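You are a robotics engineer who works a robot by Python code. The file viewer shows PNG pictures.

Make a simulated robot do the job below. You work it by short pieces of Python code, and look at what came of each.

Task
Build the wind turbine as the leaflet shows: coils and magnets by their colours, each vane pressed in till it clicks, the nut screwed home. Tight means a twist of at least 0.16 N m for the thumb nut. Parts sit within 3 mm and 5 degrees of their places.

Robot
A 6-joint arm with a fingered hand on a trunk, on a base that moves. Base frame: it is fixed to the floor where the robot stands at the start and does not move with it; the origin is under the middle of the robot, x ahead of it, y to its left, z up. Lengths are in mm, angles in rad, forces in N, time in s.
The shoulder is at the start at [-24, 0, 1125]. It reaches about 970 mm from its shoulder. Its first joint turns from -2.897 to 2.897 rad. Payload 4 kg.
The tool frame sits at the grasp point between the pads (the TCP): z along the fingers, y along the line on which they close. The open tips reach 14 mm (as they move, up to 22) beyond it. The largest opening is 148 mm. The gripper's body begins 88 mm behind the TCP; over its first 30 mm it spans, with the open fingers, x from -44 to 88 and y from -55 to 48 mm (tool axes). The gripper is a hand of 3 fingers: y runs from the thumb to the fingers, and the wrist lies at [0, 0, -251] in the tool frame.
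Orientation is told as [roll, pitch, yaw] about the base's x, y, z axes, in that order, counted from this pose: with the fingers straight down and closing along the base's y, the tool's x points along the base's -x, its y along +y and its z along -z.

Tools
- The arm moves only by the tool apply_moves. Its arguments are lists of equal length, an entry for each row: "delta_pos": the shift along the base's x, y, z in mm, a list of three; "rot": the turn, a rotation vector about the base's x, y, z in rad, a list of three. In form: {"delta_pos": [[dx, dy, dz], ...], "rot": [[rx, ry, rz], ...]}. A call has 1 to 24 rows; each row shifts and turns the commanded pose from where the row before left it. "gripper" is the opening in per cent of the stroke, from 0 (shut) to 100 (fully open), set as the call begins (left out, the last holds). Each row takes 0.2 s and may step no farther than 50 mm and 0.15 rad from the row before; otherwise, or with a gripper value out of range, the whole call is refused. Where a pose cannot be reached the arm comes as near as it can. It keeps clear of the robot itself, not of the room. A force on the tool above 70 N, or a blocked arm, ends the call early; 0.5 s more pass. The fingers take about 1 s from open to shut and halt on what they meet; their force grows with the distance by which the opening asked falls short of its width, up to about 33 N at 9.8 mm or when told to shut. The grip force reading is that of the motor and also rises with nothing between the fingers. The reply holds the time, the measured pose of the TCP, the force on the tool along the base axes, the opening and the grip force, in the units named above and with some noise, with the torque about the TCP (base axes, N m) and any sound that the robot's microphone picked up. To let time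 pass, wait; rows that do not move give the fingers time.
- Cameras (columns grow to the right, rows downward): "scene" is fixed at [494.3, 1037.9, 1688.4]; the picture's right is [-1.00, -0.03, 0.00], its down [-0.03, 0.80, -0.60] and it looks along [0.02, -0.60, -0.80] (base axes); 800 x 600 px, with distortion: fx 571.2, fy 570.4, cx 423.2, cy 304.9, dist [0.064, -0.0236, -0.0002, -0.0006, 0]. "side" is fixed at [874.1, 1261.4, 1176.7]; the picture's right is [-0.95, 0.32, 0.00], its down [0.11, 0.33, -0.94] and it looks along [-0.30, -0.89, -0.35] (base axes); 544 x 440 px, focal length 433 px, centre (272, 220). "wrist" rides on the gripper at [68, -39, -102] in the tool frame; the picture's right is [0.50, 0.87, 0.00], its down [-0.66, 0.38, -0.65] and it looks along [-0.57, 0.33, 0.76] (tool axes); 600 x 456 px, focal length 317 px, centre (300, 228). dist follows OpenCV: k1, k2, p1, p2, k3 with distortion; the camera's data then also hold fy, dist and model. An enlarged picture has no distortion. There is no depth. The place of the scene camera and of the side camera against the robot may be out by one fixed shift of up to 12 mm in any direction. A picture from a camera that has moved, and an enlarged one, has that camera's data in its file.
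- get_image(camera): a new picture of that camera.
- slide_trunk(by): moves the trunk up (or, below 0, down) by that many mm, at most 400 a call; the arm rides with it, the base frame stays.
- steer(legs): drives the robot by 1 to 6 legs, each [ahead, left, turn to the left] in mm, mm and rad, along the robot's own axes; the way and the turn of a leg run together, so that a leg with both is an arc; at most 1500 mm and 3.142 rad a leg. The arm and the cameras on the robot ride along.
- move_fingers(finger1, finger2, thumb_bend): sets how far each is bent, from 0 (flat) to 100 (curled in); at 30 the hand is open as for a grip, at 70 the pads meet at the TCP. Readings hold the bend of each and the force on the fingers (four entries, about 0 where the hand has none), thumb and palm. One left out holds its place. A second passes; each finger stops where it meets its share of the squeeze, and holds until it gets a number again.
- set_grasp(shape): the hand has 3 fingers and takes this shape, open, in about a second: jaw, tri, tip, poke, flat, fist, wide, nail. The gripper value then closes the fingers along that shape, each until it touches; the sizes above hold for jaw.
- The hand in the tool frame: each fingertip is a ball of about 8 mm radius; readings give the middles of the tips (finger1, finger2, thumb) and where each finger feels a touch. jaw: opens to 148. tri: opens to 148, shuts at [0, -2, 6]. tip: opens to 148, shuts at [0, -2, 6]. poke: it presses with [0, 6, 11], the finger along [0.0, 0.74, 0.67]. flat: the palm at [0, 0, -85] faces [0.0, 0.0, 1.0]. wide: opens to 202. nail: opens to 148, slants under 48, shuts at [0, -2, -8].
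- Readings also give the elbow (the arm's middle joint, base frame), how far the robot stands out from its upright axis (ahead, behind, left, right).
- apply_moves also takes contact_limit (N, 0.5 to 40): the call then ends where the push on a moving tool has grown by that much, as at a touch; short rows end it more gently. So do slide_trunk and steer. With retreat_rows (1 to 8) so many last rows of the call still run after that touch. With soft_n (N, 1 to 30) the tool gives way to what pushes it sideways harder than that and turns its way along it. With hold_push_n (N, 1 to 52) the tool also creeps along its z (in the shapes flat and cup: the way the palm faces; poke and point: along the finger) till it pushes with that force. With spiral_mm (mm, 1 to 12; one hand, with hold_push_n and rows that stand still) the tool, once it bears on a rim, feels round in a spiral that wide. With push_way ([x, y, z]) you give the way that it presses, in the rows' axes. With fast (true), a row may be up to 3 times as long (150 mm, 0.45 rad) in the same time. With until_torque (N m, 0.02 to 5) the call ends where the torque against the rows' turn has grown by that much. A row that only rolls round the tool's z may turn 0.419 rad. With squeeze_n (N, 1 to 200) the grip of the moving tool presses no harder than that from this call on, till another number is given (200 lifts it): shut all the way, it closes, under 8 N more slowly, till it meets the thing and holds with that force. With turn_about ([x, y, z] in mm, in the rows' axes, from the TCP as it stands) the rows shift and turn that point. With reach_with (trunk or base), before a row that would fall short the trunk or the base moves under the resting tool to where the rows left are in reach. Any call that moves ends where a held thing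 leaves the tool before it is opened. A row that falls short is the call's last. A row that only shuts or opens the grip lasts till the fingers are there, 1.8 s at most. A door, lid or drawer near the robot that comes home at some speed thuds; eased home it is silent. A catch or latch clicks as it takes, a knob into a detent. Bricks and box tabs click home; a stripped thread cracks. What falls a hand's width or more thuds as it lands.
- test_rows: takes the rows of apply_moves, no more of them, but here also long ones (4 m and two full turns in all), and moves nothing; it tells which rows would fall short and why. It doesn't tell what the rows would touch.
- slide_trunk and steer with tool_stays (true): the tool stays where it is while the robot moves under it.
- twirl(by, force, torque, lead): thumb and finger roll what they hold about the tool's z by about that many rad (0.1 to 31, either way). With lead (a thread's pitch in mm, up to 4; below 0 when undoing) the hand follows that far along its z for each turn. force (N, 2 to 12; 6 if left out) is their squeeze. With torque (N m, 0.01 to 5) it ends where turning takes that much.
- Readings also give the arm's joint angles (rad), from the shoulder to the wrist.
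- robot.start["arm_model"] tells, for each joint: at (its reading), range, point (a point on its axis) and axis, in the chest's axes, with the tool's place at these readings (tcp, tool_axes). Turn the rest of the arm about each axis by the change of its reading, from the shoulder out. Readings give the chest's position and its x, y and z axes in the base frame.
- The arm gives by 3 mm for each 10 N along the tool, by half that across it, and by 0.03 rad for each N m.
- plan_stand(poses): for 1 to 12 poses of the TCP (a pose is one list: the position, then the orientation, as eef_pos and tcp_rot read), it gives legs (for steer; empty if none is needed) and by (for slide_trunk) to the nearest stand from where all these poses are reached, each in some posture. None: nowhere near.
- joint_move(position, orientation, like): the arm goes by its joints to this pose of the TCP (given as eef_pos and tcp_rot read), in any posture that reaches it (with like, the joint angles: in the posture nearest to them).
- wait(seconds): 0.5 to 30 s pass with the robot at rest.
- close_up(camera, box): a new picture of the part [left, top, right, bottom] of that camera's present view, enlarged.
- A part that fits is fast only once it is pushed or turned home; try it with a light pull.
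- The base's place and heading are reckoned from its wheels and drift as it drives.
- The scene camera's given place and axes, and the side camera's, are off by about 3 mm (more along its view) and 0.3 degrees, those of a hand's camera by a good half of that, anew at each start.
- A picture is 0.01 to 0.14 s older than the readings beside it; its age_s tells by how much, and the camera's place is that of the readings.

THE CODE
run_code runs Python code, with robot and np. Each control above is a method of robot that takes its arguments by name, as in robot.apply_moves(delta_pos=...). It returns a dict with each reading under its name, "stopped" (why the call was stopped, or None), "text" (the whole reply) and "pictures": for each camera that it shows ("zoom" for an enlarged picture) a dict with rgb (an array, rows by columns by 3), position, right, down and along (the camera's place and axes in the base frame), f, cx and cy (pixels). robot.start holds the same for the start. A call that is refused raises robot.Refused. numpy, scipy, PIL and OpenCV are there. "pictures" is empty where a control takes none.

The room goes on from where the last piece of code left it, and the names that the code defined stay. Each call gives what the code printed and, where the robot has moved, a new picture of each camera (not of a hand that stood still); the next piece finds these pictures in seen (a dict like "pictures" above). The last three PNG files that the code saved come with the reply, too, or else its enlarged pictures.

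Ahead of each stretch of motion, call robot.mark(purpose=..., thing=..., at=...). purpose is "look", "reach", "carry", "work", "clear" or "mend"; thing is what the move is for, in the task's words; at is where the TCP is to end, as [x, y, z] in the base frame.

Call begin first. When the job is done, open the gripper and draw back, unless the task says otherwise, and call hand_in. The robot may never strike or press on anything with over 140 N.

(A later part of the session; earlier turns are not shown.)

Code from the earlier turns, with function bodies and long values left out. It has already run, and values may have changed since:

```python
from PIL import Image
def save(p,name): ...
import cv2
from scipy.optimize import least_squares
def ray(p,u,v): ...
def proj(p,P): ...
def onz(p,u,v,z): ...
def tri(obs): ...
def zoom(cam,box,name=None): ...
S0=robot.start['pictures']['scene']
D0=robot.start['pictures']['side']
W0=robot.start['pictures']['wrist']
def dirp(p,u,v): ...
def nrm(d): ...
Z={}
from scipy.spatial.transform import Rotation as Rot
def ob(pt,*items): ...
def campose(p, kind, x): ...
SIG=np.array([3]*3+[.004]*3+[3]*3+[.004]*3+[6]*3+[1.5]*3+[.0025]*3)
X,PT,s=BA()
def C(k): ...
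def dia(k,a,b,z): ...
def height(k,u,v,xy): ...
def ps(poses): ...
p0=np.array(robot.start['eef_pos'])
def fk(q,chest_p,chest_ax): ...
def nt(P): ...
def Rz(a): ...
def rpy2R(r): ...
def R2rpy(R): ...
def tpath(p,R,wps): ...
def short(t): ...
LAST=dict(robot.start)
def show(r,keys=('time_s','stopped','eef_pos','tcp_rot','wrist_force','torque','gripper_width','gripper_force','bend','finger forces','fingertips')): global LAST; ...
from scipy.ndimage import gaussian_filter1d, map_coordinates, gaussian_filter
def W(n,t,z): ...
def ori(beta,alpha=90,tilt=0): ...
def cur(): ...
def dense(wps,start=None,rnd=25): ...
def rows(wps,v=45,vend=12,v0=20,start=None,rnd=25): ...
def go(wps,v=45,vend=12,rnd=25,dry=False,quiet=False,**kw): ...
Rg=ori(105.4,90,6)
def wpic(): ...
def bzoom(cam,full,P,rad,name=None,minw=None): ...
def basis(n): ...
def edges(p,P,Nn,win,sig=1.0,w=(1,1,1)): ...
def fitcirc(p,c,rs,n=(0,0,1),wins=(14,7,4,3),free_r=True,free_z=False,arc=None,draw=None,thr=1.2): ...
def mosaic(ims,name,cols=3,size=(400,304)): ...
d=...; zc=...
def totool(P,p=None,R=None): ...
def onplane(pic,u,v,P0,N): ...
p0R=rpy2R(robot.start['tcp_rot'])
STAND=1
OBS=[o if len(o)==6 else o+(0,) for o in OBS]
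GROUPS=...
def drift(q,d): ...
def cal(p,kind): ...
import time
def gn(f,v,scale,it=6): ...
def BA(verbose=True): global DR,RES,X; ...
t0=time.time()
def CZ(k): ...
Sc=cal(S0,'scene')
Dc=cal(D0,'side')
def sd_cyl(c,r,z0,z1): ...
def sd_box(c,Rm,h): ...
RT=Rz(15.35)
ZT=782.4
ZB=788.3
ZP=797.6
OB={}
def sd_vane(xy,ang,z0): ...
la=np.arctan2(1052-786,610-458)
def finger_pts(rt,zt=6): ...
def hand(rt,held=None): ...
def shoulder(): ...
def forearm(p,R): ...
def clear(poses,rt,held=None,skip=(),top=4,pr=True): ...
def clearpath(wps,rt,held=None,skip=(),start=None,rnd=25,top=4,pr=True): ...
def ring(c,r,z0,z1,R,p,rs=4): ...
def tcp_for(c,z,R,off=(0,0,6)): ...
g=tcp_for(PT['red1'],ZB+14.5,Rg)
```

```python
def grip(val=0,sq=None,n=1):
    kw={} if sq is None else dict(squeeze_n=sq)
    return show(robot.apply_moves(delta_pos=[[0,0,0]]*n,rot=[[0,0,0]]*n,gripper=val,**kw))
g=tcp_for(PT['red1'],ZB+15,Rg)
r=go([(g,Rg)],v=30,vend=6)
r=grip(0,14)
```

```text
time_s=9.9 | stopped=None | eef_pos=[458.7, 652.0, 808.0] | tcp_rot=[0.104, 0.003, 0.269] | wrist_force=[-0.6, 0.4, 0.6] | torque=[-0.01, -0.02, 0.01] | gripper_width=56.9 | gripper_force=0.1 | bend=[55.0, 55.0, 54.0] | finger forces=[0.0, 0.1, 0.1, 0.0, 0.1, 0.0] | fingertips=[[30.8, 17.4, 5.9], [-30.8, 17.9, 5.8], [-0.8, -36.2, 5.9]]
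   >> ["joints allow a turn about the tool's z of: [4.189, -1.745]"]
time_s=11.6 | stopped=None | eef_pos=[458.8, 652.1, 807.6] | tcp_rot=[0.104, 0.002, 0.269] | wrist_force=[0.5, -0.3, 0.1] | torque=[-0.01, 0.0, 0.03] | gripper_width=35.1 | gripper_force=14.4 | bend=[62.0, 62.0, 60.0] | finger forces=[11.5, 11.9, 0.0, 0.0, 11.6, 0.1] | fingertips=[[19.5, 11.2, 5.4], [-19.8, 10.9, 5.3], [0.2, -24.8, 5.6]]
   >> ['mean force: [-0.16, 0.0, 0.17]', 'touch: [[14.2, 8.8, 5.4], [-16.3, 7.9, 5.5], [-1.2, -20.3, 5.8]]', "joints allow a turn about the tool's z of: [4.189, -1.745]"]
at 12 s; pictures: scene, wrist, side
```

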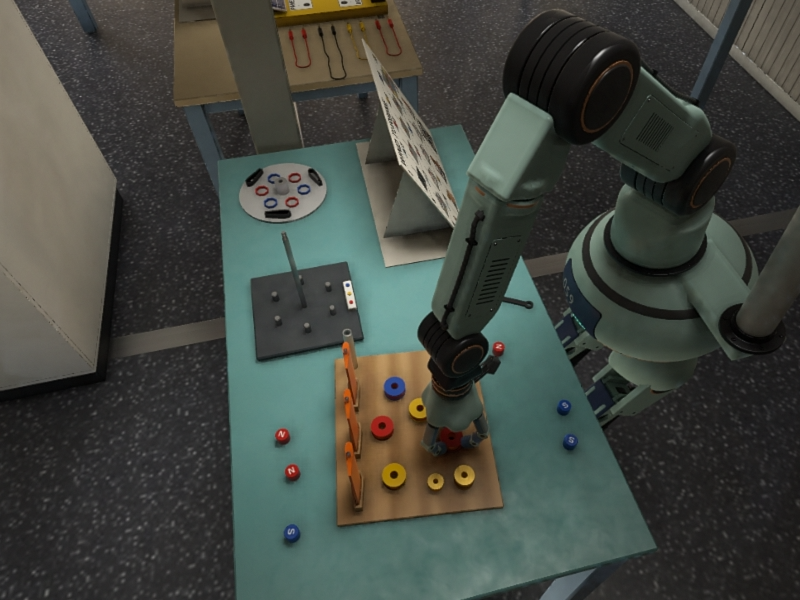

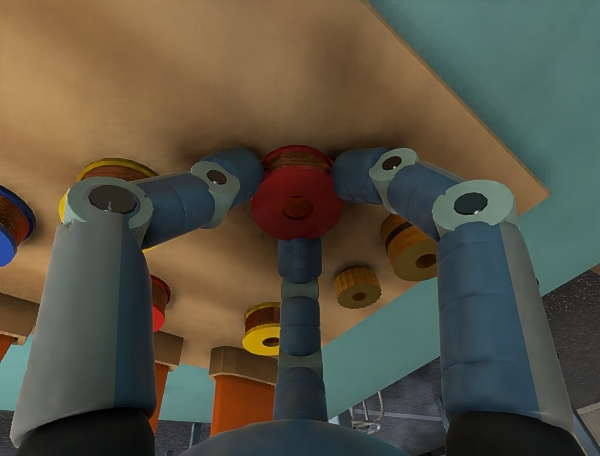

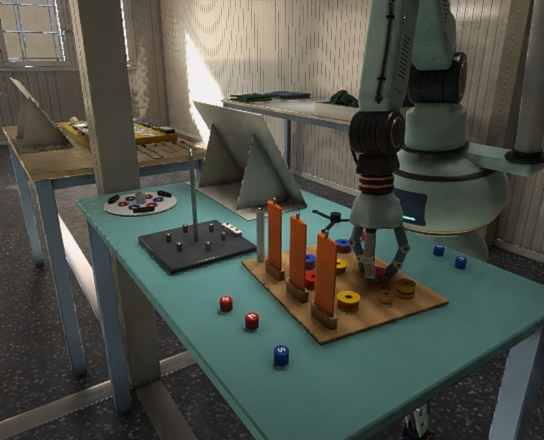

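```python
CMD=[np.array([458.6,651.6,808.6]),Rg.copy()]
def go(wps,v=45,vend=12,rnd=25,dry=False,quiet=False,**kw):
    global LAST
    dp,dr,P,Rq=rows(wps,v,vend,rnd=rnd,start=tuple(CMD))
    n=len(dp); k=int(np.ceil(n/24))
    ii=np.unique(np.round(np.linspace(0,n,min(n,24)+1)).astype(int))
    t=robot.test_rows(delta_pos=np.diff(P[ii],axis=0).tolist(),rot=(Rq[ii][1:]*Rq[ii][:-1].inv()).as_rotvec().tolist())['text']
    if 'every row' not in t or dry:
        print(n,'rows:',t.split('\n')[0])
        if not dry: raise RuntimeError('not in reach')
        return 'every row' in t
    for ch in np.array_split(np.arange(n),k):
        r=robot.apply_moves(delta_pos=dp[ch].tolist(),rot=dr[ch].tolist(),**kw); LAST=r
        if r['stopped']: break
    if r['stopped'] or 'hold_push_n' in kw or 'soft_n' in kw: CMD[:]=cur()
    else: CMD[:]=[P[-1].copy(),Rq[-1].as_matrix()]
    if not quiet or r['stopped']: show(r); print('   err',cur()[0]-CMD[0],Rot.from_matrix(cur()[1]@CMD[1].T).as_rotvec()*57.3)
    return r
def show(r,keys=('time_s','stopped','eef_pos','tcp_rot','wrist_force','torque','gripper_width','gripper_force','finger forces','fingertips')):
    global LAST
    if 'eef_pos' in r: LAST=r
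    print(' | '.join(f"{k}={r[k]}" for k in keys if k in r))
    known=set(l.split(':')[0] for l in robot.start['text'].split('\n'))|{"joints allow a turn about the tool's z of"}
    ex=[l for l in r['text'].split('\n') if l.split(':')[0] not in known]
    if ex: print('   >>',ex)
    return r
def fitpose(p,c,n,circs,wins=(12,6,4,3),draw=None,free_n=True,thr=1.2,nprior=1e-2):
    """circs: (radius, offset along n, arc filter or None); fits centre and axis"""
    c=np.array(c,float); n=np.array(n,float); ang=np.linspace(0,2*np.pi,160,endpoint=False); n0=n.copy()
    for win in wins:
        a,b,n=basis(n)
        def pts(v):
            Rr=Rot.from_rotvec((a*v[3]+b*v[4])*(.02 if free_n else 0)).as_matrix(); U=(np.cos(ang)[:,None]*a+np.sin(ang)[:,None]*b)@Rr.T; nn=Rr@n
            return [c+v[:3]+r*U+h*nn for r,h,_ in circs],U,nn
        Ps,U,_=pts(np.zeros(5)); E=[edges(p,P,U,win) for P in Ps]
        tc=p['position']-c; tc-=n*(tc@n); tc/=np.linalg.norm(tc)
        M=[(g>thr)*(1 if ar is None else (U@tc>ar[0])&(U@tc<ar[1])) for (e,nn,g),(_,_,ar) in zip(E,circs)]
        def f(v):
            Ps,_,nn_=pts(v)
            return np.r_[np.concatenate([((proj(p,P)-e)*nn).sum(1)*m for P,(e,nn,g),m in zip(Ps,E,M)]),v*1e-3,(nn_-n0)*57.3*nprior]
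        s=least_squares(f,np.zeros(5),loss='cauchy',f_scale=max(win/5,.5)); res=f(s.x)[:160*len(circs)]; Ps,_,n=pts(s.x); c=c+s.x[:3]
    inl=float(((np.abs(res)<1)&(res!=0)).sum()/max(sum(m.sum() for m in M),1))
    if draw is not None:
        for P,m in zip(Ps,M):
            for u,v in proj(p,P)[m>0][::3]: cv2.circle(draw,(int(u),int(v)),1,(0,255,0),-1)
    return c,n,round(inl,2)
COIL=[(18.74,0,None),(6.48,0,None)]
def heldpose(w,c,n,circs,rad=26,ims=None,**kw):
    z=bzoom('wrist',w,c,rad); zc=cal(z,'wrist'); d=z['rgb'].copy()
    c,n,inl=fitpose(zc,c,n,circs,draw=d,**kw)
    if ims is not None: ims.append(d)
    return c,n,inl
w=wpic(); ims=[]
c,n,inl=heldpose(w,PT['red1'],[0,0,1],COIL,ims=ims); p,R=cur(); print(c,n*57.3,inl,'tool',totool(c),totool(w['position']))
HC,HN=totool(c),n@R
robot.mark(purpose='carry',thing='red coil',at=[764,327,818])
def tcp_held(c,R): return np.array(c,float)-R@HC
hov=tcp_held(PT['pR']+[0,0,20+48],Rg)
wps=[(CMD[0]+[0,0,55],Rg),(W(640,330,885),Rg),(W(720,200,890),Rg),(W(790,115,890),Rg),(hov,Rg)]
clearpath(wps,23,held=ring(c,19,ZB,ZB+20,R,p),skip=['red1','board','table'],start=tuple(CMD),rnd=35)
mosaic(ims,'a.png',1,(600,456))
```

```text
[455.09 648.75 814.2 ] [-0.79  7.28 56.83] 0.45 tool [ 4.48 -1.55 -6.79] [  67.24  -39.28 -103.1 ]
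clear [('shaft', (-9.9, 'f2', [766, 144, 890])), ('yel1', (20.3, 'th', [615, 507, 809])), ('tube', (31.7, 'f2', [670, 281, 887])), ('nut', (32.0, 'f2', [615, 507, 809]))] reach 414 640
at 12 s; pictures: a.png
```

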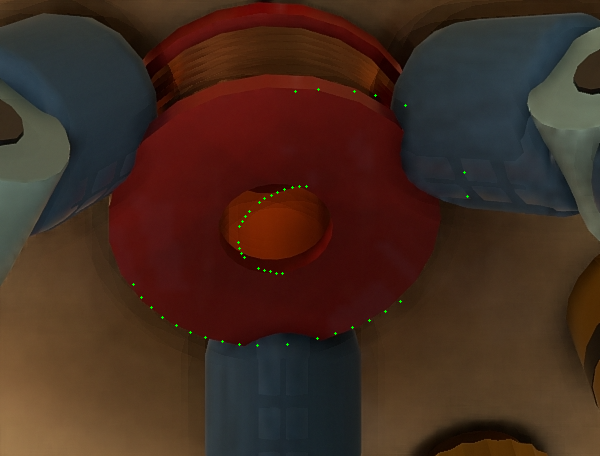

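```python
def coarse(p,c,n,circs,span=4,step=.4,cap=4):
    img=gaussian_filter(p['rgb'].astype(float),(1.8,1.8,0)); gy,gx=np.gradient(img,axis=(0,1))
    a,b,n=basis(n); ang=np.linspace(0,2*np.pi,72,endpoint=False); U=np.cos(ang)[:,None]*a+np.sin(ang)[:,None]*b
    tc=p['position']-c; tc-=n*(tc@n); tc/=np.linalg.norm(tc)
    P=[];N=[]
    for r,h,ar in circs:
        Q=c+r*U+h*n; uv=proj(p,Q); T=np.gradient(uv,axis=0); nn=np.stack([T[:,1],-T[:,0]],1); nn/=np.linalg.norm(nn,axis=1,keepdims=True)
        m=np.ones(72,bool) if ar is None else (U@tc>ar[0])&(U@tc<ar[1]); P.append(Q[m]);N.append(nn[m])
    P=np.vstack(P);N=np.vstack(N); best=(-1,None); Hh,Ww=img.shape[:2]
    for dx in np.arange(-span,span+.01,step):
        for dy in np.arange(-span,span+.01,step):
            uv=proj(p,P+dx*a+dy*b); i=np.clip(uv[:,1].astype(int),0,Hh-1); j=np.clip(uv[:,0].astype(int),0,Ww-1)
            s=np.minimum(np.linalg.norm(gx[i,j]*N[:,:1]+gy[i,j]*N[:,1:],axis=1),cap).mean()
            if s>best[0]: best=(s,c+dx*a+dy*b)
    return best[1]
def heldpose(w,c,n,circs,rad=26,ims=None,span=4,cam='wrist',**kw):
    z=bzoom(cam,w,c,rad); zc=cal(z,cam); d=np.clip(z['rgb']*1.5,0,255).astype(np.uint8)
    c=coarse(zc,np.array(c,float),n,circs,span)
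    c,n,inl=fitpose(zc,c,n,circs,draw=d,wins=(6,4,3,2.5),thr=.6,**kw)
    if ims is not None: ims.append(d)
    return c,n,inl
ims=[]
COIL=[(18.74,0,None),(6.48,0,None),(18.74,-20,(.75,2))]
for circs in (COIL[:2],COIL):
    c,n,inl=heldpose(w,PT['red1'],[0,0,1],circs,ims=ims); print(c,n*57.3,inl,'tool',totool(c))
mosaic(ims,'a.png',2,(600,456))
HC,HN=totool(c),n@R
hov=tcp_held(PT['pR']+[0,0,20+48],Rg)
wps=[(CMD[0]+[0,0,55],Rg),(W(640,330,885),Rg),(W(700,180,890),Rg),(W(750,108,890),Rg),(hov,Rg)]
clearpath(wps,23,held=ring(c,19,ZB,ZB+20,R,p),skip=['red1','board','table'],start=tuple(CMD),rnd=35)
```

```text
[459.51 650.54 808.57] [ 0.63 -1.7  57.27] 0.9 tool [-0.27 -1.59 -1.14]
[459.64 650.67 808.35] [ 0.47 -1.86 57.27] 0.86 tool [-0.42 -1.51 -0.91]
clear [('leafback', (4.7, 'cam', [737, 128, 890])), ('shaft', (13.9, 'body', [823, 114, 883])), ('yel1', (20.3, 'th', [615, 507, 809])), ('leaf', (22.2, 'cam', [700, 183, 890]))] reach 414 636
at 12 s; pictures: a.png
```

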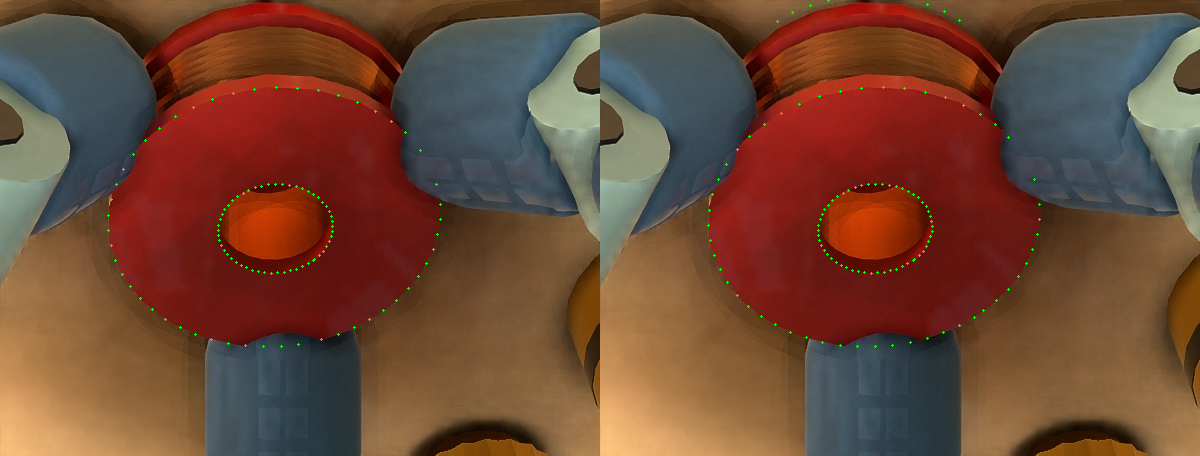

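```python
OB['leafback']=sd_box(W(604,-110,908),RT@Rot.from_euler('y',np.radians(-7.8)).as_matrix(),[20,165,124])
wps=[(CMD[0]+[0,0,55],Rg),(W(640,330,885),Rg),(W(700,190,890),Rg),(W(755,106,890),Rg),(hov,Rg)]
clearpath(wps,23,held=ring(c,19,ZB,ZB+20,R,p),skip=['red1','board','table'],start=tuple(CMD),rnd=35)
r=go(wps,rnd=35,vend=8)
del OB['red1']
w=wpic(); ims=[]; p,R=cur()
c,n,inl=heldpose(w,p+R@HC,R@HN,COIL[:2],ims=ims,span=2); print(c,n*57.3,inl,'tool',totool(c),totool(w['position']))
zb=bzoom('wrist',w,PT['pR'],70,'b.png'); print({k:proj(cal(zb,'wrist'),PT[k])[0] for k in ['pR','pBR','pBL','pL','pFR','pFL']})
mosaic(ims,'a.png',1,(600,456))
```

```text
clear [('shaft', (13.9, 'body', [823, 114, 883])), ('yel1', (20.3, 'th', [615, 507, 809])), ('leaf', (26.1, 'cam', [704, 185, 890])), ('nut', (32.0, 'f2', [615, 507, 809]))] reach 414 636
time_s=13.8 | stopped=stopped in row 9: the held thing left the tool; the commanded pose is now the measured one | eef_pos=[556.5, 452.5, 888.9] | tcp_rot=[0.111, -0.001, 0.269] | wrist_force=[0.7, -0.3, 0.1] | torque=[-0.02, 0.0, 0.03] | gripper_width=13.2 | gripper_force=0.1 | finger forces=[0.0, 0.1, 0.1, 0.0, 0.0, 0.0] | fingertips=[[10.9, 6.2, 6.0], [-11.7, 6.1, 6.5], [-0.8, -15.7, 6.0]]
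   >> ['stopped in row 9: the held thing left the tool; the commanded pose is now the measured one']
   err [0. 0. 0.] [0. 0. 0.]
[557.6  447.01 891.57] [ 3.9  -1.63 57.14] 0.56 tool [ 0.4  -5.25 -3.27] [  65.57  -40.07 -102.64]
{'pR': array([-157.59,  229.61]), 'pBR': array([-22.25, 348.56]), 'pBL': array([162.02, 382.95]), 'pL': array([264.4 , 326.82]), 'pFR': array([-46.94, 140.64]), 'pFL': array([193.1 , 208.14])}
at 14 s; pictures: scene, wrist, side, b.png, a.png
```

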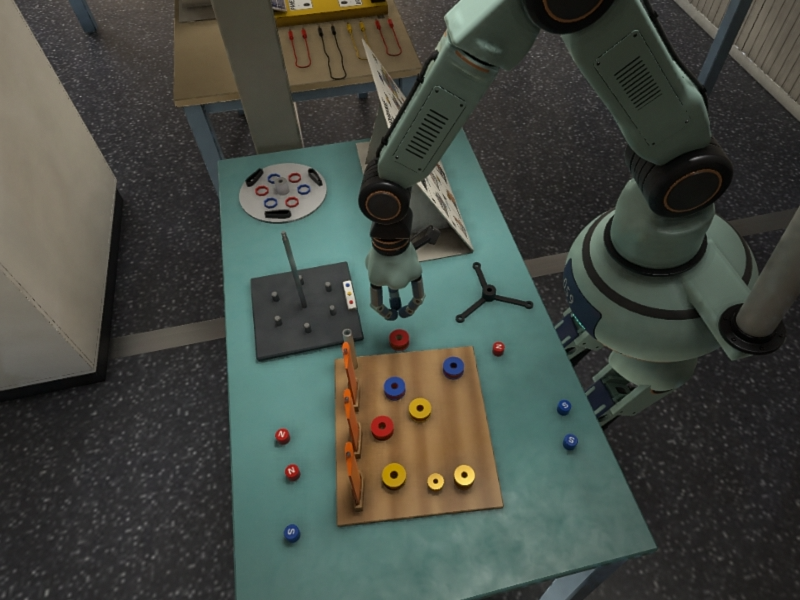

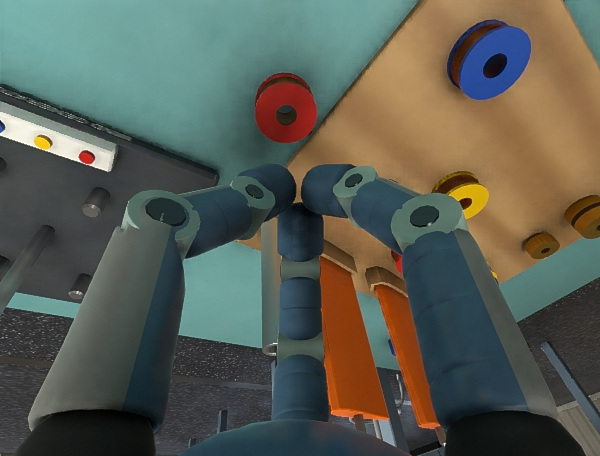

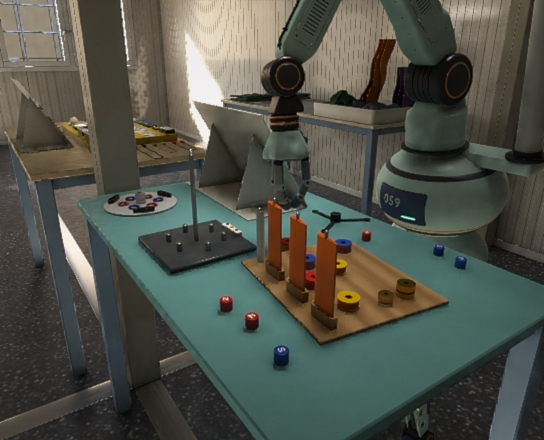

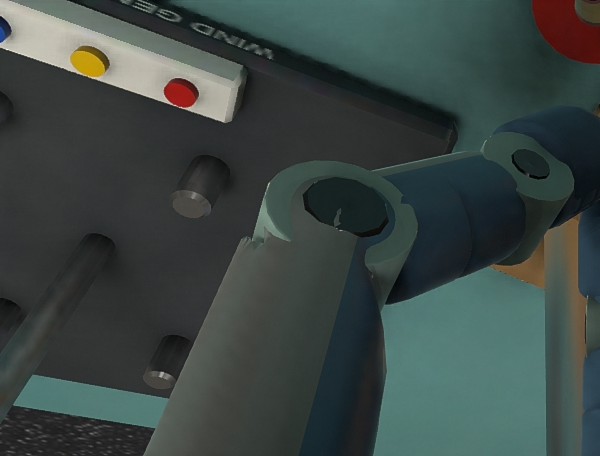

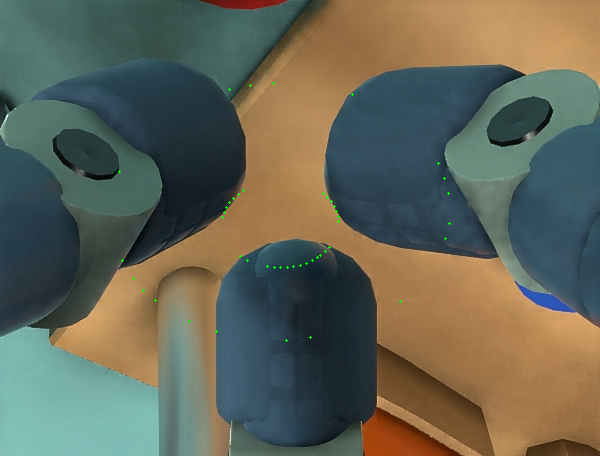

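```python
TC=[]
def notecam(w):
    p,R=cur(); Rc=np.stack([w['right'],w['down'],w['along']],1); TC.append(((w['position']-p)@R,Rot.from_matrix(R.T@Rc)))
TC.append(((W0['position']-p0)@p0R,Rot.from_matrix(p0R.T@np.stack([W0['right'],W0['down'],W0['along']],1))))
notecam(w)
print([ (a,b.as_rotvec()*57.3) for a,b in TC])
wc=cal(w,'wrist'); ims=[]
P=onz(wc,286,115,ZT+20)
for fn in (False,True):
    c,n,inl=heldpose(w,P,[0,0,1],COIL[:2],ims=ims,free_n=fn); print('red1',c,n*57.3,inl,nt(c))
sf=robot.get_image(camera='scene')['pictures']['scene']
c2,n,inl=heldpose(sf,c,[0,0,1],COIL[:2],ims=ims,cam='scene',free_n=False); print('scene',c2,inl)
def addobs(w,names,ims=None,show_=True):
    spec=dict(tb=[3.6],ty=[3.6],tr=[3.6],nut=[12.6,4.24],brg=[15.9,5.35],shaft=[3.0],hub=[13.8,5.6],sp=[13.8,5.45])
    for nme in names:
        rs=spec.get(nme,[4.4] if nme[0]=='p' else [10.0] if nme[0]=='m' else [18.74,6.48])
        z=bzoom('wrist',w,PT[nme],max(rs)*1.5); zc=cal(z,'wrist'); d=np.clip(z['rgb']*1.5,0,255).astype(np.uint8)
        c=coarse(zc,PT[nme],[0,0,1],[(r,0,None) for r in rs],span=2.4,step=.3)
        c,rs2,inl=fitcirc(zc,c,rs,wins=(5,4,3),draw=d,thr=.6)
        if ims is not None: ims.append(d)
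        print(nme,'d',c-PT[nme],np.round(rs2,2),round(inl,2))
        yield (nme,'wrist',z,*proj(zc,c)[0],STAND)
new=list(addobs(w,['tr','ty','pFL','pL','blu1','nut'],ims))
mosaic(ims,'a.png',3)
```

```text
[(array([  65.64,  -39.83, -101.87]), array([-36.97, -21.4 ,  57.42])), (array([  65.57,  -40.07, -102.64]), array([-36.98, -21.44,  57.42]))]
red1 [559.26 452.58 800.75] [ 0.   0.  57.3] 0.97 [659.11 288.39 800.75]
red1 [559.25 452.56 800.79] [ 0.05  0.01 57.3 ] 0.97 [659.1  288.38 800.79]
scene [558.71 456.24 803.79] 0.98
tr d [-0.12 -0.99  0.  ] [3.93] 1.0
ty d [-0.09 -1.4   0.  ] [3.93] 0.95
pFL d [ 0.62 -1.07  0.  ] [4.43] 0.96
pL d [ 2.1 -0.9  0. ] [4.4] 0.0
blu1 d [ 0.56 -1.11  0.  ] [18.75  6.5 ] 0.99
nut d [ 0.52 -1.57  0.  ] [12.61  4.21] 0.85
at 14 s; pictures: a.png
```

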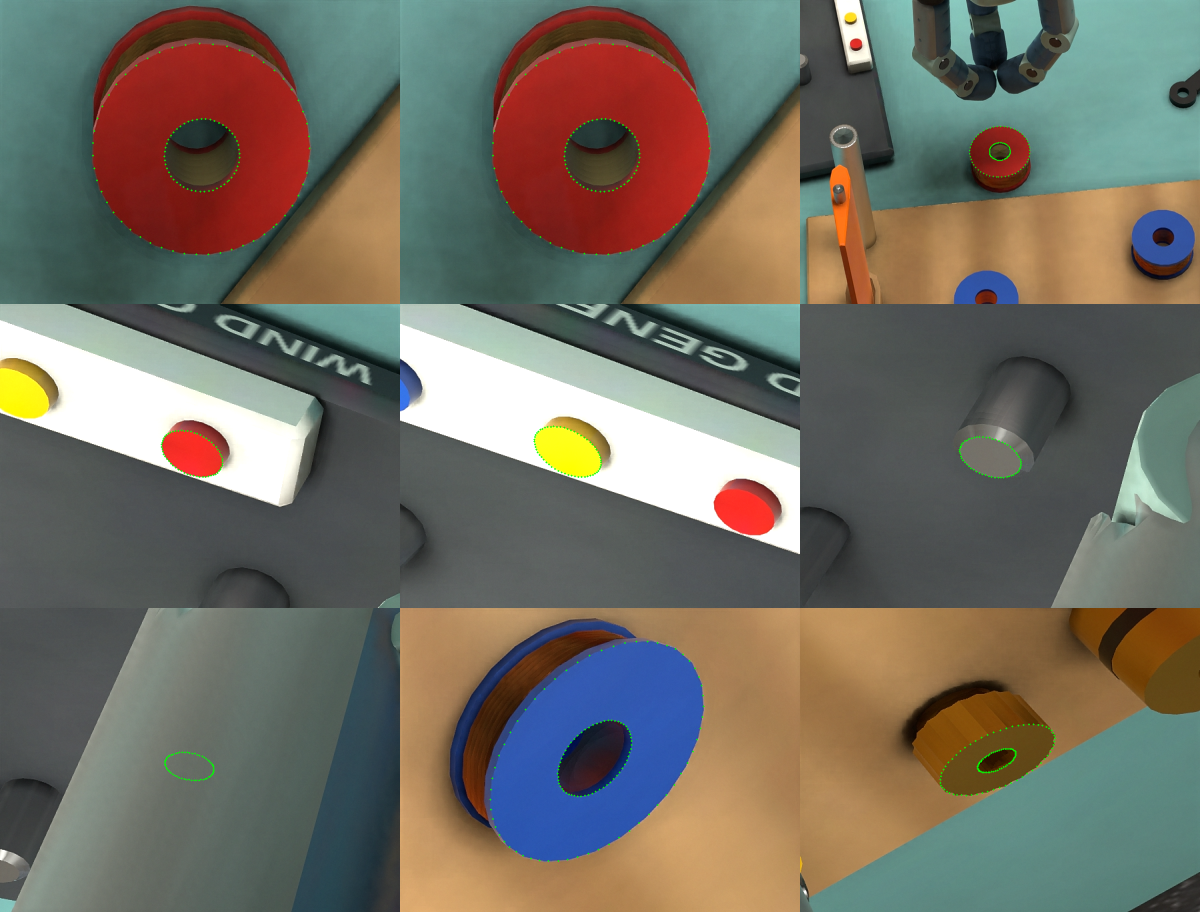

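```python
PT['red1f']=np.array([559.0,453.0,801.5])
robot.mark(purpose='mend',thing='red coil',at=[559,452,802])
g=tcp_for(PT['red1f'],ZT+13.5,Rg)
clearpath([(g,Rg)],36,start=tuple(CMD))
r=go([(g,Rg)],v=25,vend=6,gripper=38)
w=wpic(); notecam(w); ims=[]
c,n,inl=heldpose(w,PT['red1f'],[0,0,1],COIL[:2],ims=ims); print('before',c,n*57.3,inl,'tool',totool(c))
r=grip(0,14)
def camtool(w):
    t=np.mean([a for a,b in TC],0); Rr=Rot.concatenate([b for a,b in TC]).mean().as_matrix()
    Rc=np.stack([w['right'],w['down'],w['along']],1); R=Rc@Rr.T; return w['position']-R@t,R
def inhand(c,n,circs,ims,tag='',**kw):
    w=wpic(); notecam(w); c,n,inl=heldpose(w,c,n,circs,ims=ims,**kw); p,R=camtool(w)
    print(tag,c,'tilt',n[:2]*57.3,inl,'tool',(c-p)@R,(n@R)[:2]*57.3); return c,n,(c-p)@R,n@R,w
c,n,HC,HN,w=inhand(c,n,COIL[:2],ims,'gripped')
r=go([(CMD[0]+[0,0,20],Rg)],v=15,vend=8)
p,R=cur(); c,n,HC,HN,w=inhand(p+R@HC,R@HN,COIL[:2],ims,'lifted')
show(robot.wait(seconds=1.0))
p,R=cur(); c,n,HC,HN,w=inhand(p+R@HC,R@HN,COIL[:2],ims,'later')
mosaic(ims,'a.png',2,(600,456))
```

```text
clear [('table', (1.2, 'th', [659, 288, 802])), ('board', (2.1, 'f2', [659, 288, 802])), ('tube', (22.3, 'f2', [659, 288, 802])), ('base', (40.6, 'f2', [659, 288, 802]))] reach 436 445
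time_s=15.6 | stopped=None | eef_pos=[562.5, 453.5, 800.6] | tcp_rot=[0.104, 0.004, 0.271] | wrist_force=[-1.0, -0.8, -0.2] | torque=[-0.01, 0.04, 0.01] | gripper_width=55.3 | gripper_force=0.0 | finger forces=[0.0, 0.0, 0.0, 0.1, 0.0, 0.1] | fingertips=[[31.2, 17.6, 5.3], [-30.9, 18.4, 5.4], [0.9, -36.0, 6.0]]
   err [ 3.33  1.1  -1.27] [-0.1   0.21  0.13]
before [558.35 451.64 800.27] [ 0.13 -0.03 57.3 ] 0.99 tool [ 4.49 -0.71  0.27]
time_s=16.9 | stopped=None | eef_pos=[562.6, 453.5, 801.0] | tcp_rot=[0.104, 0.004, 0.271] | wrist_force=[0.0, 0.2, 0.2] | torque=[-0.01, 0.01, 0.03] | gripper_width=32.4 | gripper_force=10.2 | finger forces=[0.8, 1.4, 0.0, 0.1, 0.9, 0.0] | fingertips=[[24.0, 14.0, 5.8], [-20.0, 11.8, 6.1], [-0.4, -25.1, 6.8]]
   >> ['mean force: [-0.17, -0.09, 0.39]', 'touch: [[18.3, 10.8, 6.6], [-14.5, 9.6, 5.7], [0.4, -18.3, 6.9]]']
gripped [559.12 452.27 800.28] tilt [ 0.12 -0.12] 0.97 tool [ 2.1  -0.14  1.22] [0.15 5.81]
time_s=17.8 | stopped=None | eef_pos=[561.1, 451.8, 821.2] | tcp_rot=[0.102, 0.004, 0.269] | wrist_force=[0.8, 0.1, -1.0] | torque=[0.01, -0.01, 0.0] | gripper_width=32.1 | gripper_force=14.7 | finger forces=[12.0, 11.1, 0.1, 0.0, 11.7, 0.0] | fingertips=[[21.2, 14.2, 5.7], [-19.3, 10.5, 5.0], [-0.3, -22.9, 5.8]]
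   >> ['touch: [[18.3, 10.9, 5.2], [-14.5, 9.7, 5.5], [0.7, -17.7, 5.3]]']
   err [ 1.93 -0.6  -0.67] [-0.21  0.18  0.01]
lifted [560.44 452.71 821.1 ] tilt [-0.16 -0.85] 0.95 tool [1.58 0.67 0.51] [0.56 5.11]
time_s=18.8 | stopped=None | eef_pos=[561.2, 451.8, 821.1] | tcp_rot=[0.104, 0.004, 0.271] | wrist_force=[0.6, -0.6, -0.6] | torque=[-0.02, 0.01, -0.03] | gripper_width=32.7 | gripper_force=13.1 | finger forces=[12.8, 11.5, 0.1, 0.1, 12.7, 0.0] | fingertips=[[21.2, 14.2, 5.7], [-19.9, 11.3, 5.3], [-0.5, -22.8, 6.1]]
   >> ['mean force: [0.21, -0.08, -0.8]', 'touch: [[17.3, 10.9, 5.7], [-14.9, 11.0, 5.1], [-0.1, -17.5, 6.0]]']
later [560.55 452.92 821.08] tilt [-0.18 -0.58] 0.9 tool [1.3  0.84 0.37] [0.53 5.38]
at 19 s; pictures: scene, wrist, side, a.png
```

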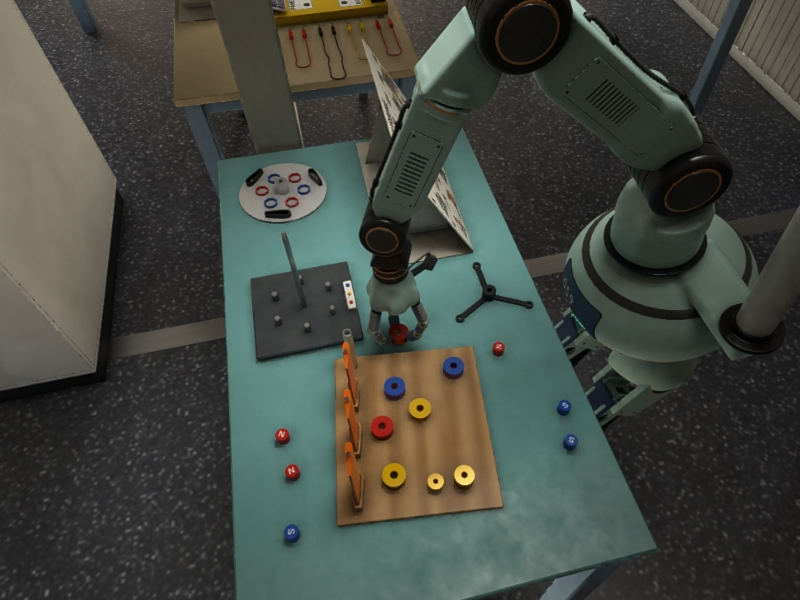

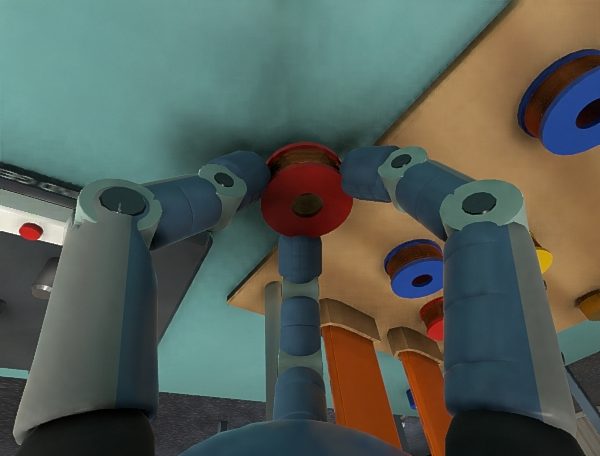

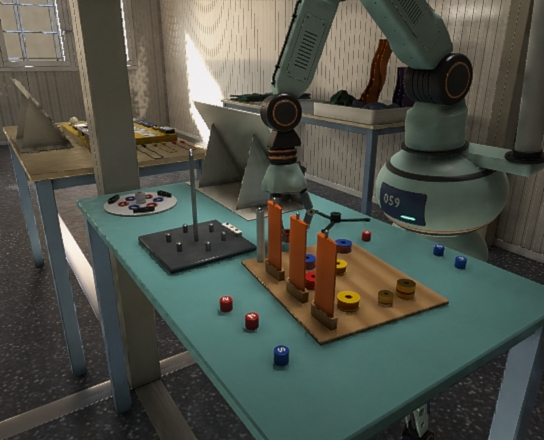

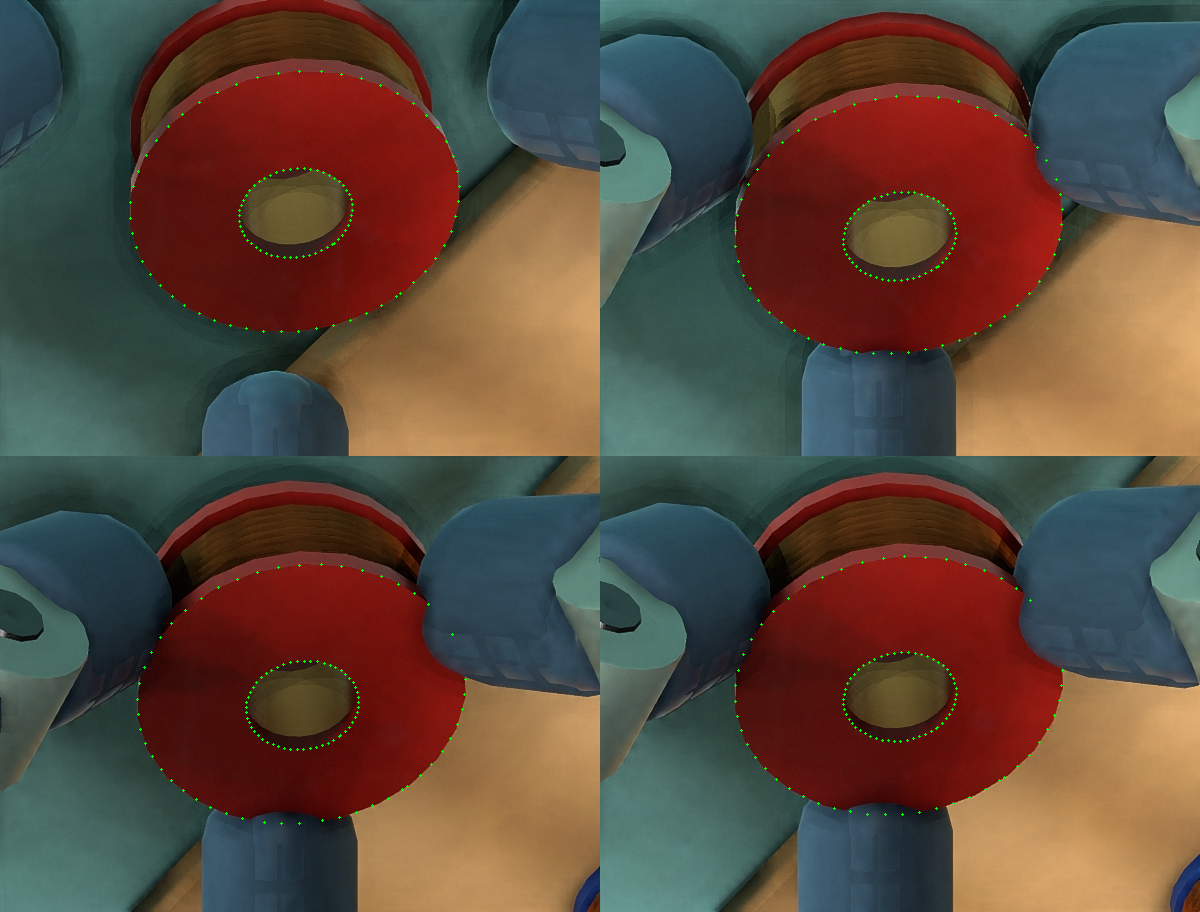

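```python
def sidefit(w,ctop,r,h0,ims,cam='wrist',n=(0,0,1),arc=(.55,2),rad=None):
    z=bzoom(cam,w,np.array(ctop)-np.array(n)*h0/2,rad or r*1.7); zc=cal(z,cam); n=np.array(n,float)
    img=gaussian_filter(z['rgb'].astype(float),(1,1,0)); a,b,n=basis(n); ang=np.linspace(0,2*np.pi,200); U=np.cos(ang)[:,None]*a+np.sin(ang)[:,None]*b
    tc=zc['position']-ctop; tc-=n*(tc@n); tc/=np.linalg.norm(tc); U=U[U@tc>arc[0]]
    hs=np.arange(h0-6,h0+6,.1); pr=np.array([[map_coordinates(img[...,k],(proj(zc,ctop+r*U-n*h)-.5).T[::-1],order=1).mean() for k in range(3)] for h in hs])
    g=np.linalg.norm(np.gradient(pr,axis=0),axis=1); pk=[(round(hs[i],1),round(g[i],1)) for i in range(1,len(g)-1) if g[i]>g[i-1] and g[i]>g[i+1] and g[i]>.25*g.max()]
    d=z['rgb'].copy()
    for h,_ in pk:
        for u,v in proj(zc,ctop+r*U-n*h)[::4]: cv2.circle(d,(int(u),int(v)),1,(0,255,0),-1)
    ims.append(d); return pk
ims=[]
print('held coil',sidefit(w,c,18.74,20,ims,n=n))
cb,nb,inl=heldpose(w,PT['blu1'],[0,0,1],COIL[:2]); print('blu1',cb,PT['blu1'],inl,sidefit(w,cb,18.74,20,ims))
df=robot.get_image(camera='side')['pictures']['side']; sf=robot.get_image(camera='scene')['pictures']['scene']
for m in ('mN3','mS2'): print(m,PT[m],sidefit(df,PT[m],10.9,21,ims,cam='side'))
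print('yel2',sidefit(df,PT['yel2'],18.74,20,ims,cam='side'))
print('brg',sidefit(df,PT['brg'],15.9,26,ims,cam='side'))
mosaic(ims,'a.png',3)
```

```text
held coil [(np.float64(15.4), np.float64(4.6)), (np.float64(18.0), np.float64(5.4))]
blu1 [458.48 513.93 807.97] [457.07 516.3  808.31] 0.99 [(np.float64(17.8), np.float64(12.1))]
mN3 [714.46 714.47 802.26] [(np.float64(18.8), np.float64(1.5)), (np.float64(20.7), np.float64(2.2)), (np.float64(23.5), np.float64(2.0))]
mS2 [262.79 647.64 802.23] [(np.float64(19.6), np.float64(2.7)), (np.float64(22.0), np.float64(2.8))]
yel2 [(np.float64(15.4), np.float64(1.3)), (np.float64(18.0), np.float64(1.6)), (np.float64(21.2), np.float64(2.5))]
brg [(np.float64(22.1), np.float64(0.7)), (np.float64(23.9), np.float64(0.7)), (np.float64(27.0), np.float64(1.9))]
at 19 s; pictures: a.png
```

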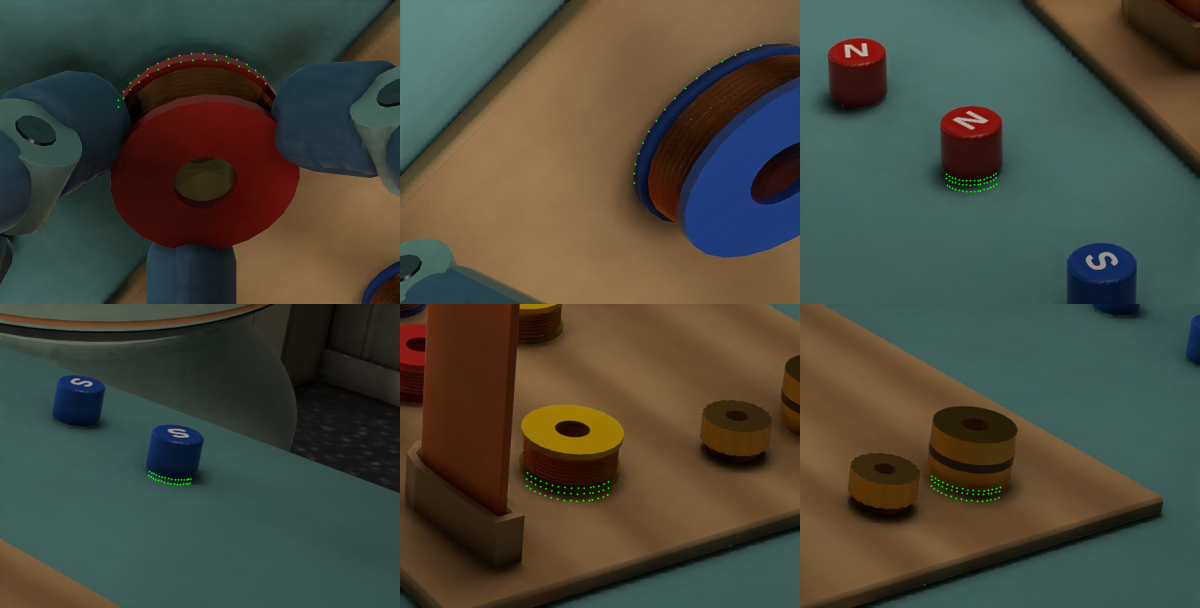

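```python
ZB=790.1; ZT=782.3
OB['board']=sd_box(W(672,465,ZB-4),Rz(8.1),[127,150,4])
robot.mark(purpose='carry',thing='red coil',at=[764,327,818])
p,R=camtool(w); print('offset measured-commanded',p-CMD[0])
hov=tcp_held(PT['pR']+[0,0,18+14],Rg)
wps=[(W(680,230,852),Rg),(W(705,170,852),Rg),(W(755,106,852),Rg),(hov,Rg)]
clearpath(wps,23,held=ring(c,19,c[2]-18,c[2],R,p),skip=['board','table'],start=tuple(CMD),rnd=35)
r=go(wps,v=30,rnd=35,vend=8)
ims=[]; p,R=cur(); c,n,HC,HN,w=inhand(p+R@HC,R@HN,COIL[:2],ims,'hover',span=2.5)
print('offset',camtool(w)[0]-CMD[0])
new=list(addobs(w,['pBR','pBL','pL','pFR','pFL'],ims))
mosaic(ims,'a.png',3)
```

```text
offset measured-commanded [ 2.87  0.03 -0.51]
clear [('pR', (14.5, 'held', [814, 111, 849])), ('shaft', (16.4, 'body', [825, 112, 848])), ('pFR', (19.9, 'held', [779, 109, 851])), ('block', (21.2, 'held', [745, 121, 852]))] reach 441 639
time_s=21.4 | stopped=None | eef_pos=[768.2, 325.5, 846.7] | tcp_rot=[0.102, 0.006, 0.269] | wrist_force=[-0.6, 0.2, -0.7] | torque=[0.02, 0.0, -0.01] | gripper_width=32.8 | gripper_force=14.4 | finger forces=[13.4, 11.9, 0.0, 0.1, 12.4, 0.0] | fingertips=[[21.2, 14.2, 5.7], [-19.8, 11.2, 4.5], [-0.3, -22.2, 4.6]]
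   >> ['touch: [[17.9, 10.6, 6.4], [-14.8, 9.9, 4.5], [0.0, -16.8, 6.5]]']
   err [ 2.27 -0.68 -1.5 ] [-0.24  0.29  0.01]
hover [765.58 325.53 848.04] tilt [ 0.03 -0.53] 0.96 tool [ 1.65  0.92 -0.11] [0.44 5.38]
offset [ 1.47 -1.08 -0.37]
pBR d [ 1.61 -0.16  0.  ] [4.34] 0.24
pBL d [ 0.03 -3.2   0.  ] [4.42] 0.98
pL d [-4.49 -3.87  0.  ] [11.54] 0.13
pFR d [ 0.59 -2.96  0.  ] [4.41] 1.0
pFL d [ 0.81 -3.17  0.  ] [4.41] 0.97
at 21 s; pictures: scene, wrist, side, a.png
```

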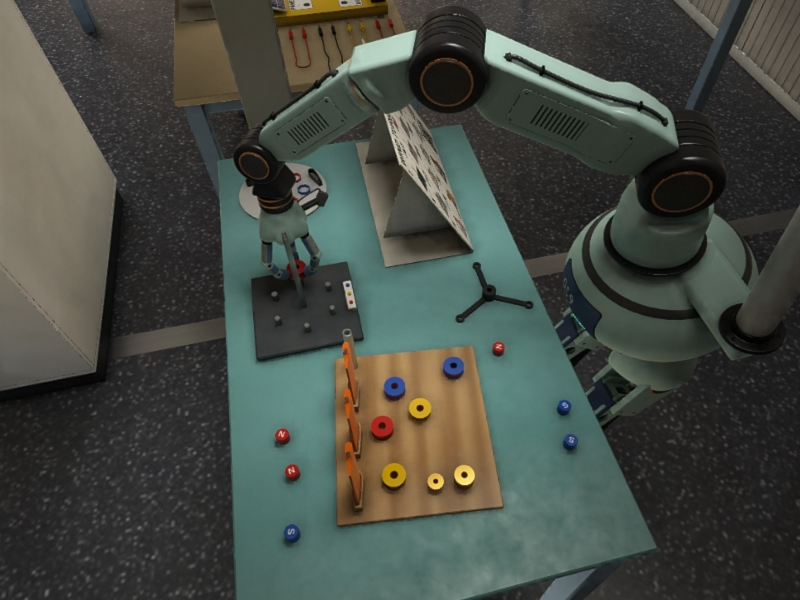

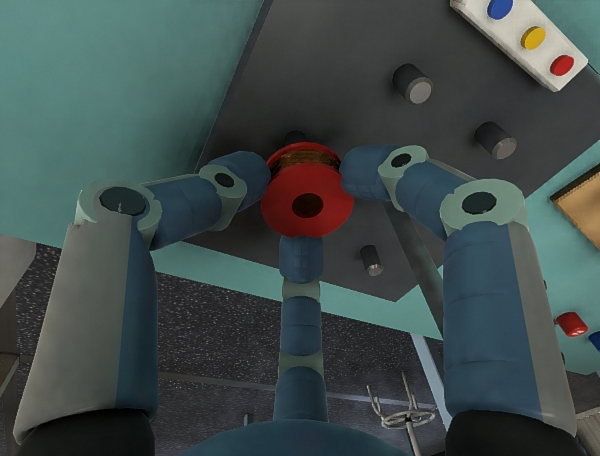

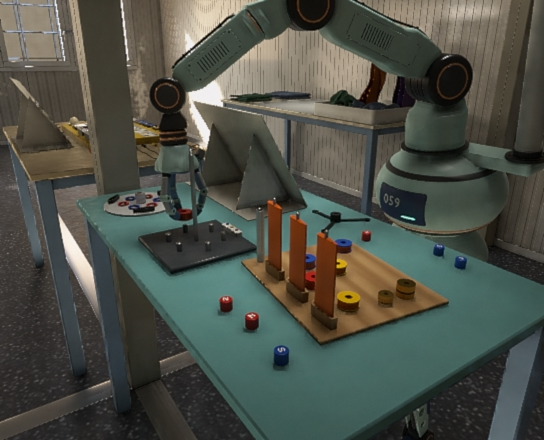

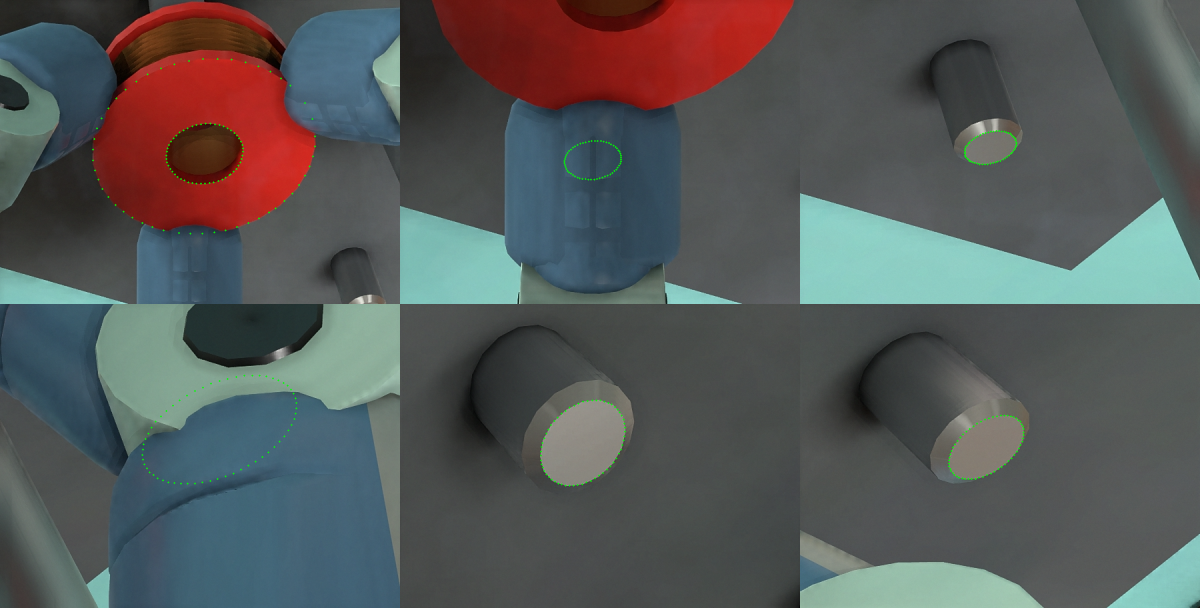

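```python
SPEC=dict(tb=[3.93],ty=[3.93],tr=[3.93],nut=[12.6,4.24],brg=[15.9,5.35],shaft=[3.0],hub=[13.8,5.6],sp=[13.8,5.45])
def spec(nme): return SPEC.get(nme,[4.42] if nme[0]=='p' else [10.0] if nme[0]=='m' else [18.74,6.48])
def occluded(w,P,margin=0):
    p,R=camtool(w); rt=[np.hypot(*t[:2]) for t in LAST['fingertips']]; S,nm=hand(np.array(rt)); m=np.isin(nm,['f1','f2','th'])
    Cn=S[m,:3]@R.T+p; o=w['position']; d=(P-o); L=np.linalg.norm(d); d/=L; s=(Cn-o)@d
    dist=np.linalg.norm(Cn-o-s[:,None]*d,axis=1)-S[m,3]*.9; uv=proj(w,P)[0]
    return bool(((dist<margin*s/L)&(s<L)).any() or not(10<uv[0]<590 and 10<uv[1]<420) or d@w['along']<.2)
OFF=np.zeros(3)
def detect(w,names,ims=None,span=3,off=None,mininl=.75):
    out={}; off=OFF if off is None else off
    for nme in names:
        P=PT[nme]+off; rs=spec(nme)
        if occluded(w,P,rs[-1]*.5): continue
        z=bzoom('wrist',w,P,max(rs)*1.5); zc=cal(z,'wrist'); d=np.clip(z['rgb']*1.5,0,255).astype(np.uint8)
        c=coarse(zc,P,[0,0,1],[(r,0,None) for r in rs],span=span,step=.3)
        c,rs2,inl=fitcirc(zc,c,rs,wins=(5,4,3),draw=d,thr=.6)
        ok=inl>mininl and abs(rs2[0]-rs[0])<.25+.02*rs[0]
        if ims is not None: ims.append(d)
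        print('  ',nme,'d',c-PT[nme],np.round(rs2,2),round(inl,2),'' if ok else 'REJECTED')
        if ok: out[nme]=(z,*proj(zc,c)[0])
    return out
def register(det,pivot,zs=.7,yaws=.15):
    """shift (and small turn) of the model that fits this picture"""
    def T(v,P): return Rz(v[3])@(P-pivot)+pivot+v[:3]
    def f(v): return np.r_[np.concatenate([(proj(cal(z,'wrist'),T(v,PT[n]))[0]-[u,w_])/z['f']*np.linalg.norm(PT[n]-z['position'])/.15 for n,(z,u,w_) in det.items()]),v[2]/zs,v[3]/yaws,(v[:2]-OFF[:2])/10]
    s=least_squares(f,np.r_[OFF,0]); print('   register',s.x,'res',np.round(np.abs(s.fun[:-4]).max()*.15,2)); return s.x
PEGS=['pBR','pR','pFR','pFL','pL','pBL']
ps_=np.array([PT[n] for n in PEGS]); cc=ps_.mean(0); an=np.arctan2(*(ps_-cc)[:,1::-1].T); a0=np.angle(np.exp(6j*an).mean())/6; print(cc,np.degrees(a0),np.linalg.norm(ps_-cc,axis=1))
for n,a in zip(PEGS,an):
    k=np.round((a-a0)/(np.pi/3)); PT[n]=cc+59.7*np.array([np.cos(a0+k*np.pi/3),np.sin(a0+k*np.pi/3),0])
PT['axis']=cc.copy()
OFF=np.array([.5,-3,0]); ims=[]
det=detect(w,PEGS[2:]+['tr','ty','tb'],ims)
v=register(det,PT['pR'],zs=2,yaws=.5); v=register(det,PT['pR'])
print('held bottom',c-18*n,'peg',PT['pR']+v[:3])
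print(LAST['robot x, y, heading'],LAST['chest position'],LAST['chest axes'])
zb=bzoom('wrist',w,PT['pR']+v[:3]-[0,0,15],20); d=zb['rgb'].copy(); zc=cal(zb,'wrist')
for u_,v_ in proj(zc,[PT['pR']+v[:3]+[6*np.cos(a),6*np.sin(a),-18] for a in np.linspace(0,6.28,40)]): cv2.circle(d,(int(u_),int(v_)),1,(0,255,0),-1)
Image.fromarray(np.clip(d*2.5,0,255).astype(np.uint8)).save('a.png')
```

```text
[748.57 384.42 815.92] -14.346656377010449 [59.59 59.89 59.66 59.88 59.52 59.93]
   pFR d [ 0.67 -2.98  0.  ] [4.41] 1.0 
   pFL d [ 0.6  -3.17  0.  ] [4.41] 0.93 
   pBL d [ 0.2  -3.11  0.  ] [4.41] 0.95 
   tr d [ 0.94 -3.44  0.  ] [3.91] 1.0 
   ty d [ 1.21 -3.89  0.  ] [3.91] 1.0 
   register [ 0.93 -2.5  -0.6   0.28] res 0.48
   register [ 0.89 -2.56 -0.6   0.24] res 0.51
Traceback (most recent call last):
  File "code38", line 36, in <module>
    print('held bottom',c-18*n,'peg',PT['pR']+v[:3])
                        ~^~~~~
numpy._core._exceptions._UFuncNoLoopError: ufunc 'subtract' did not contain a loop with signature matching types (dtype('float64'), dtype('<U54')) -> None
at 21 s; pictures: 309_zoom.png, 310_zoom.png, 311_zoom.png
```

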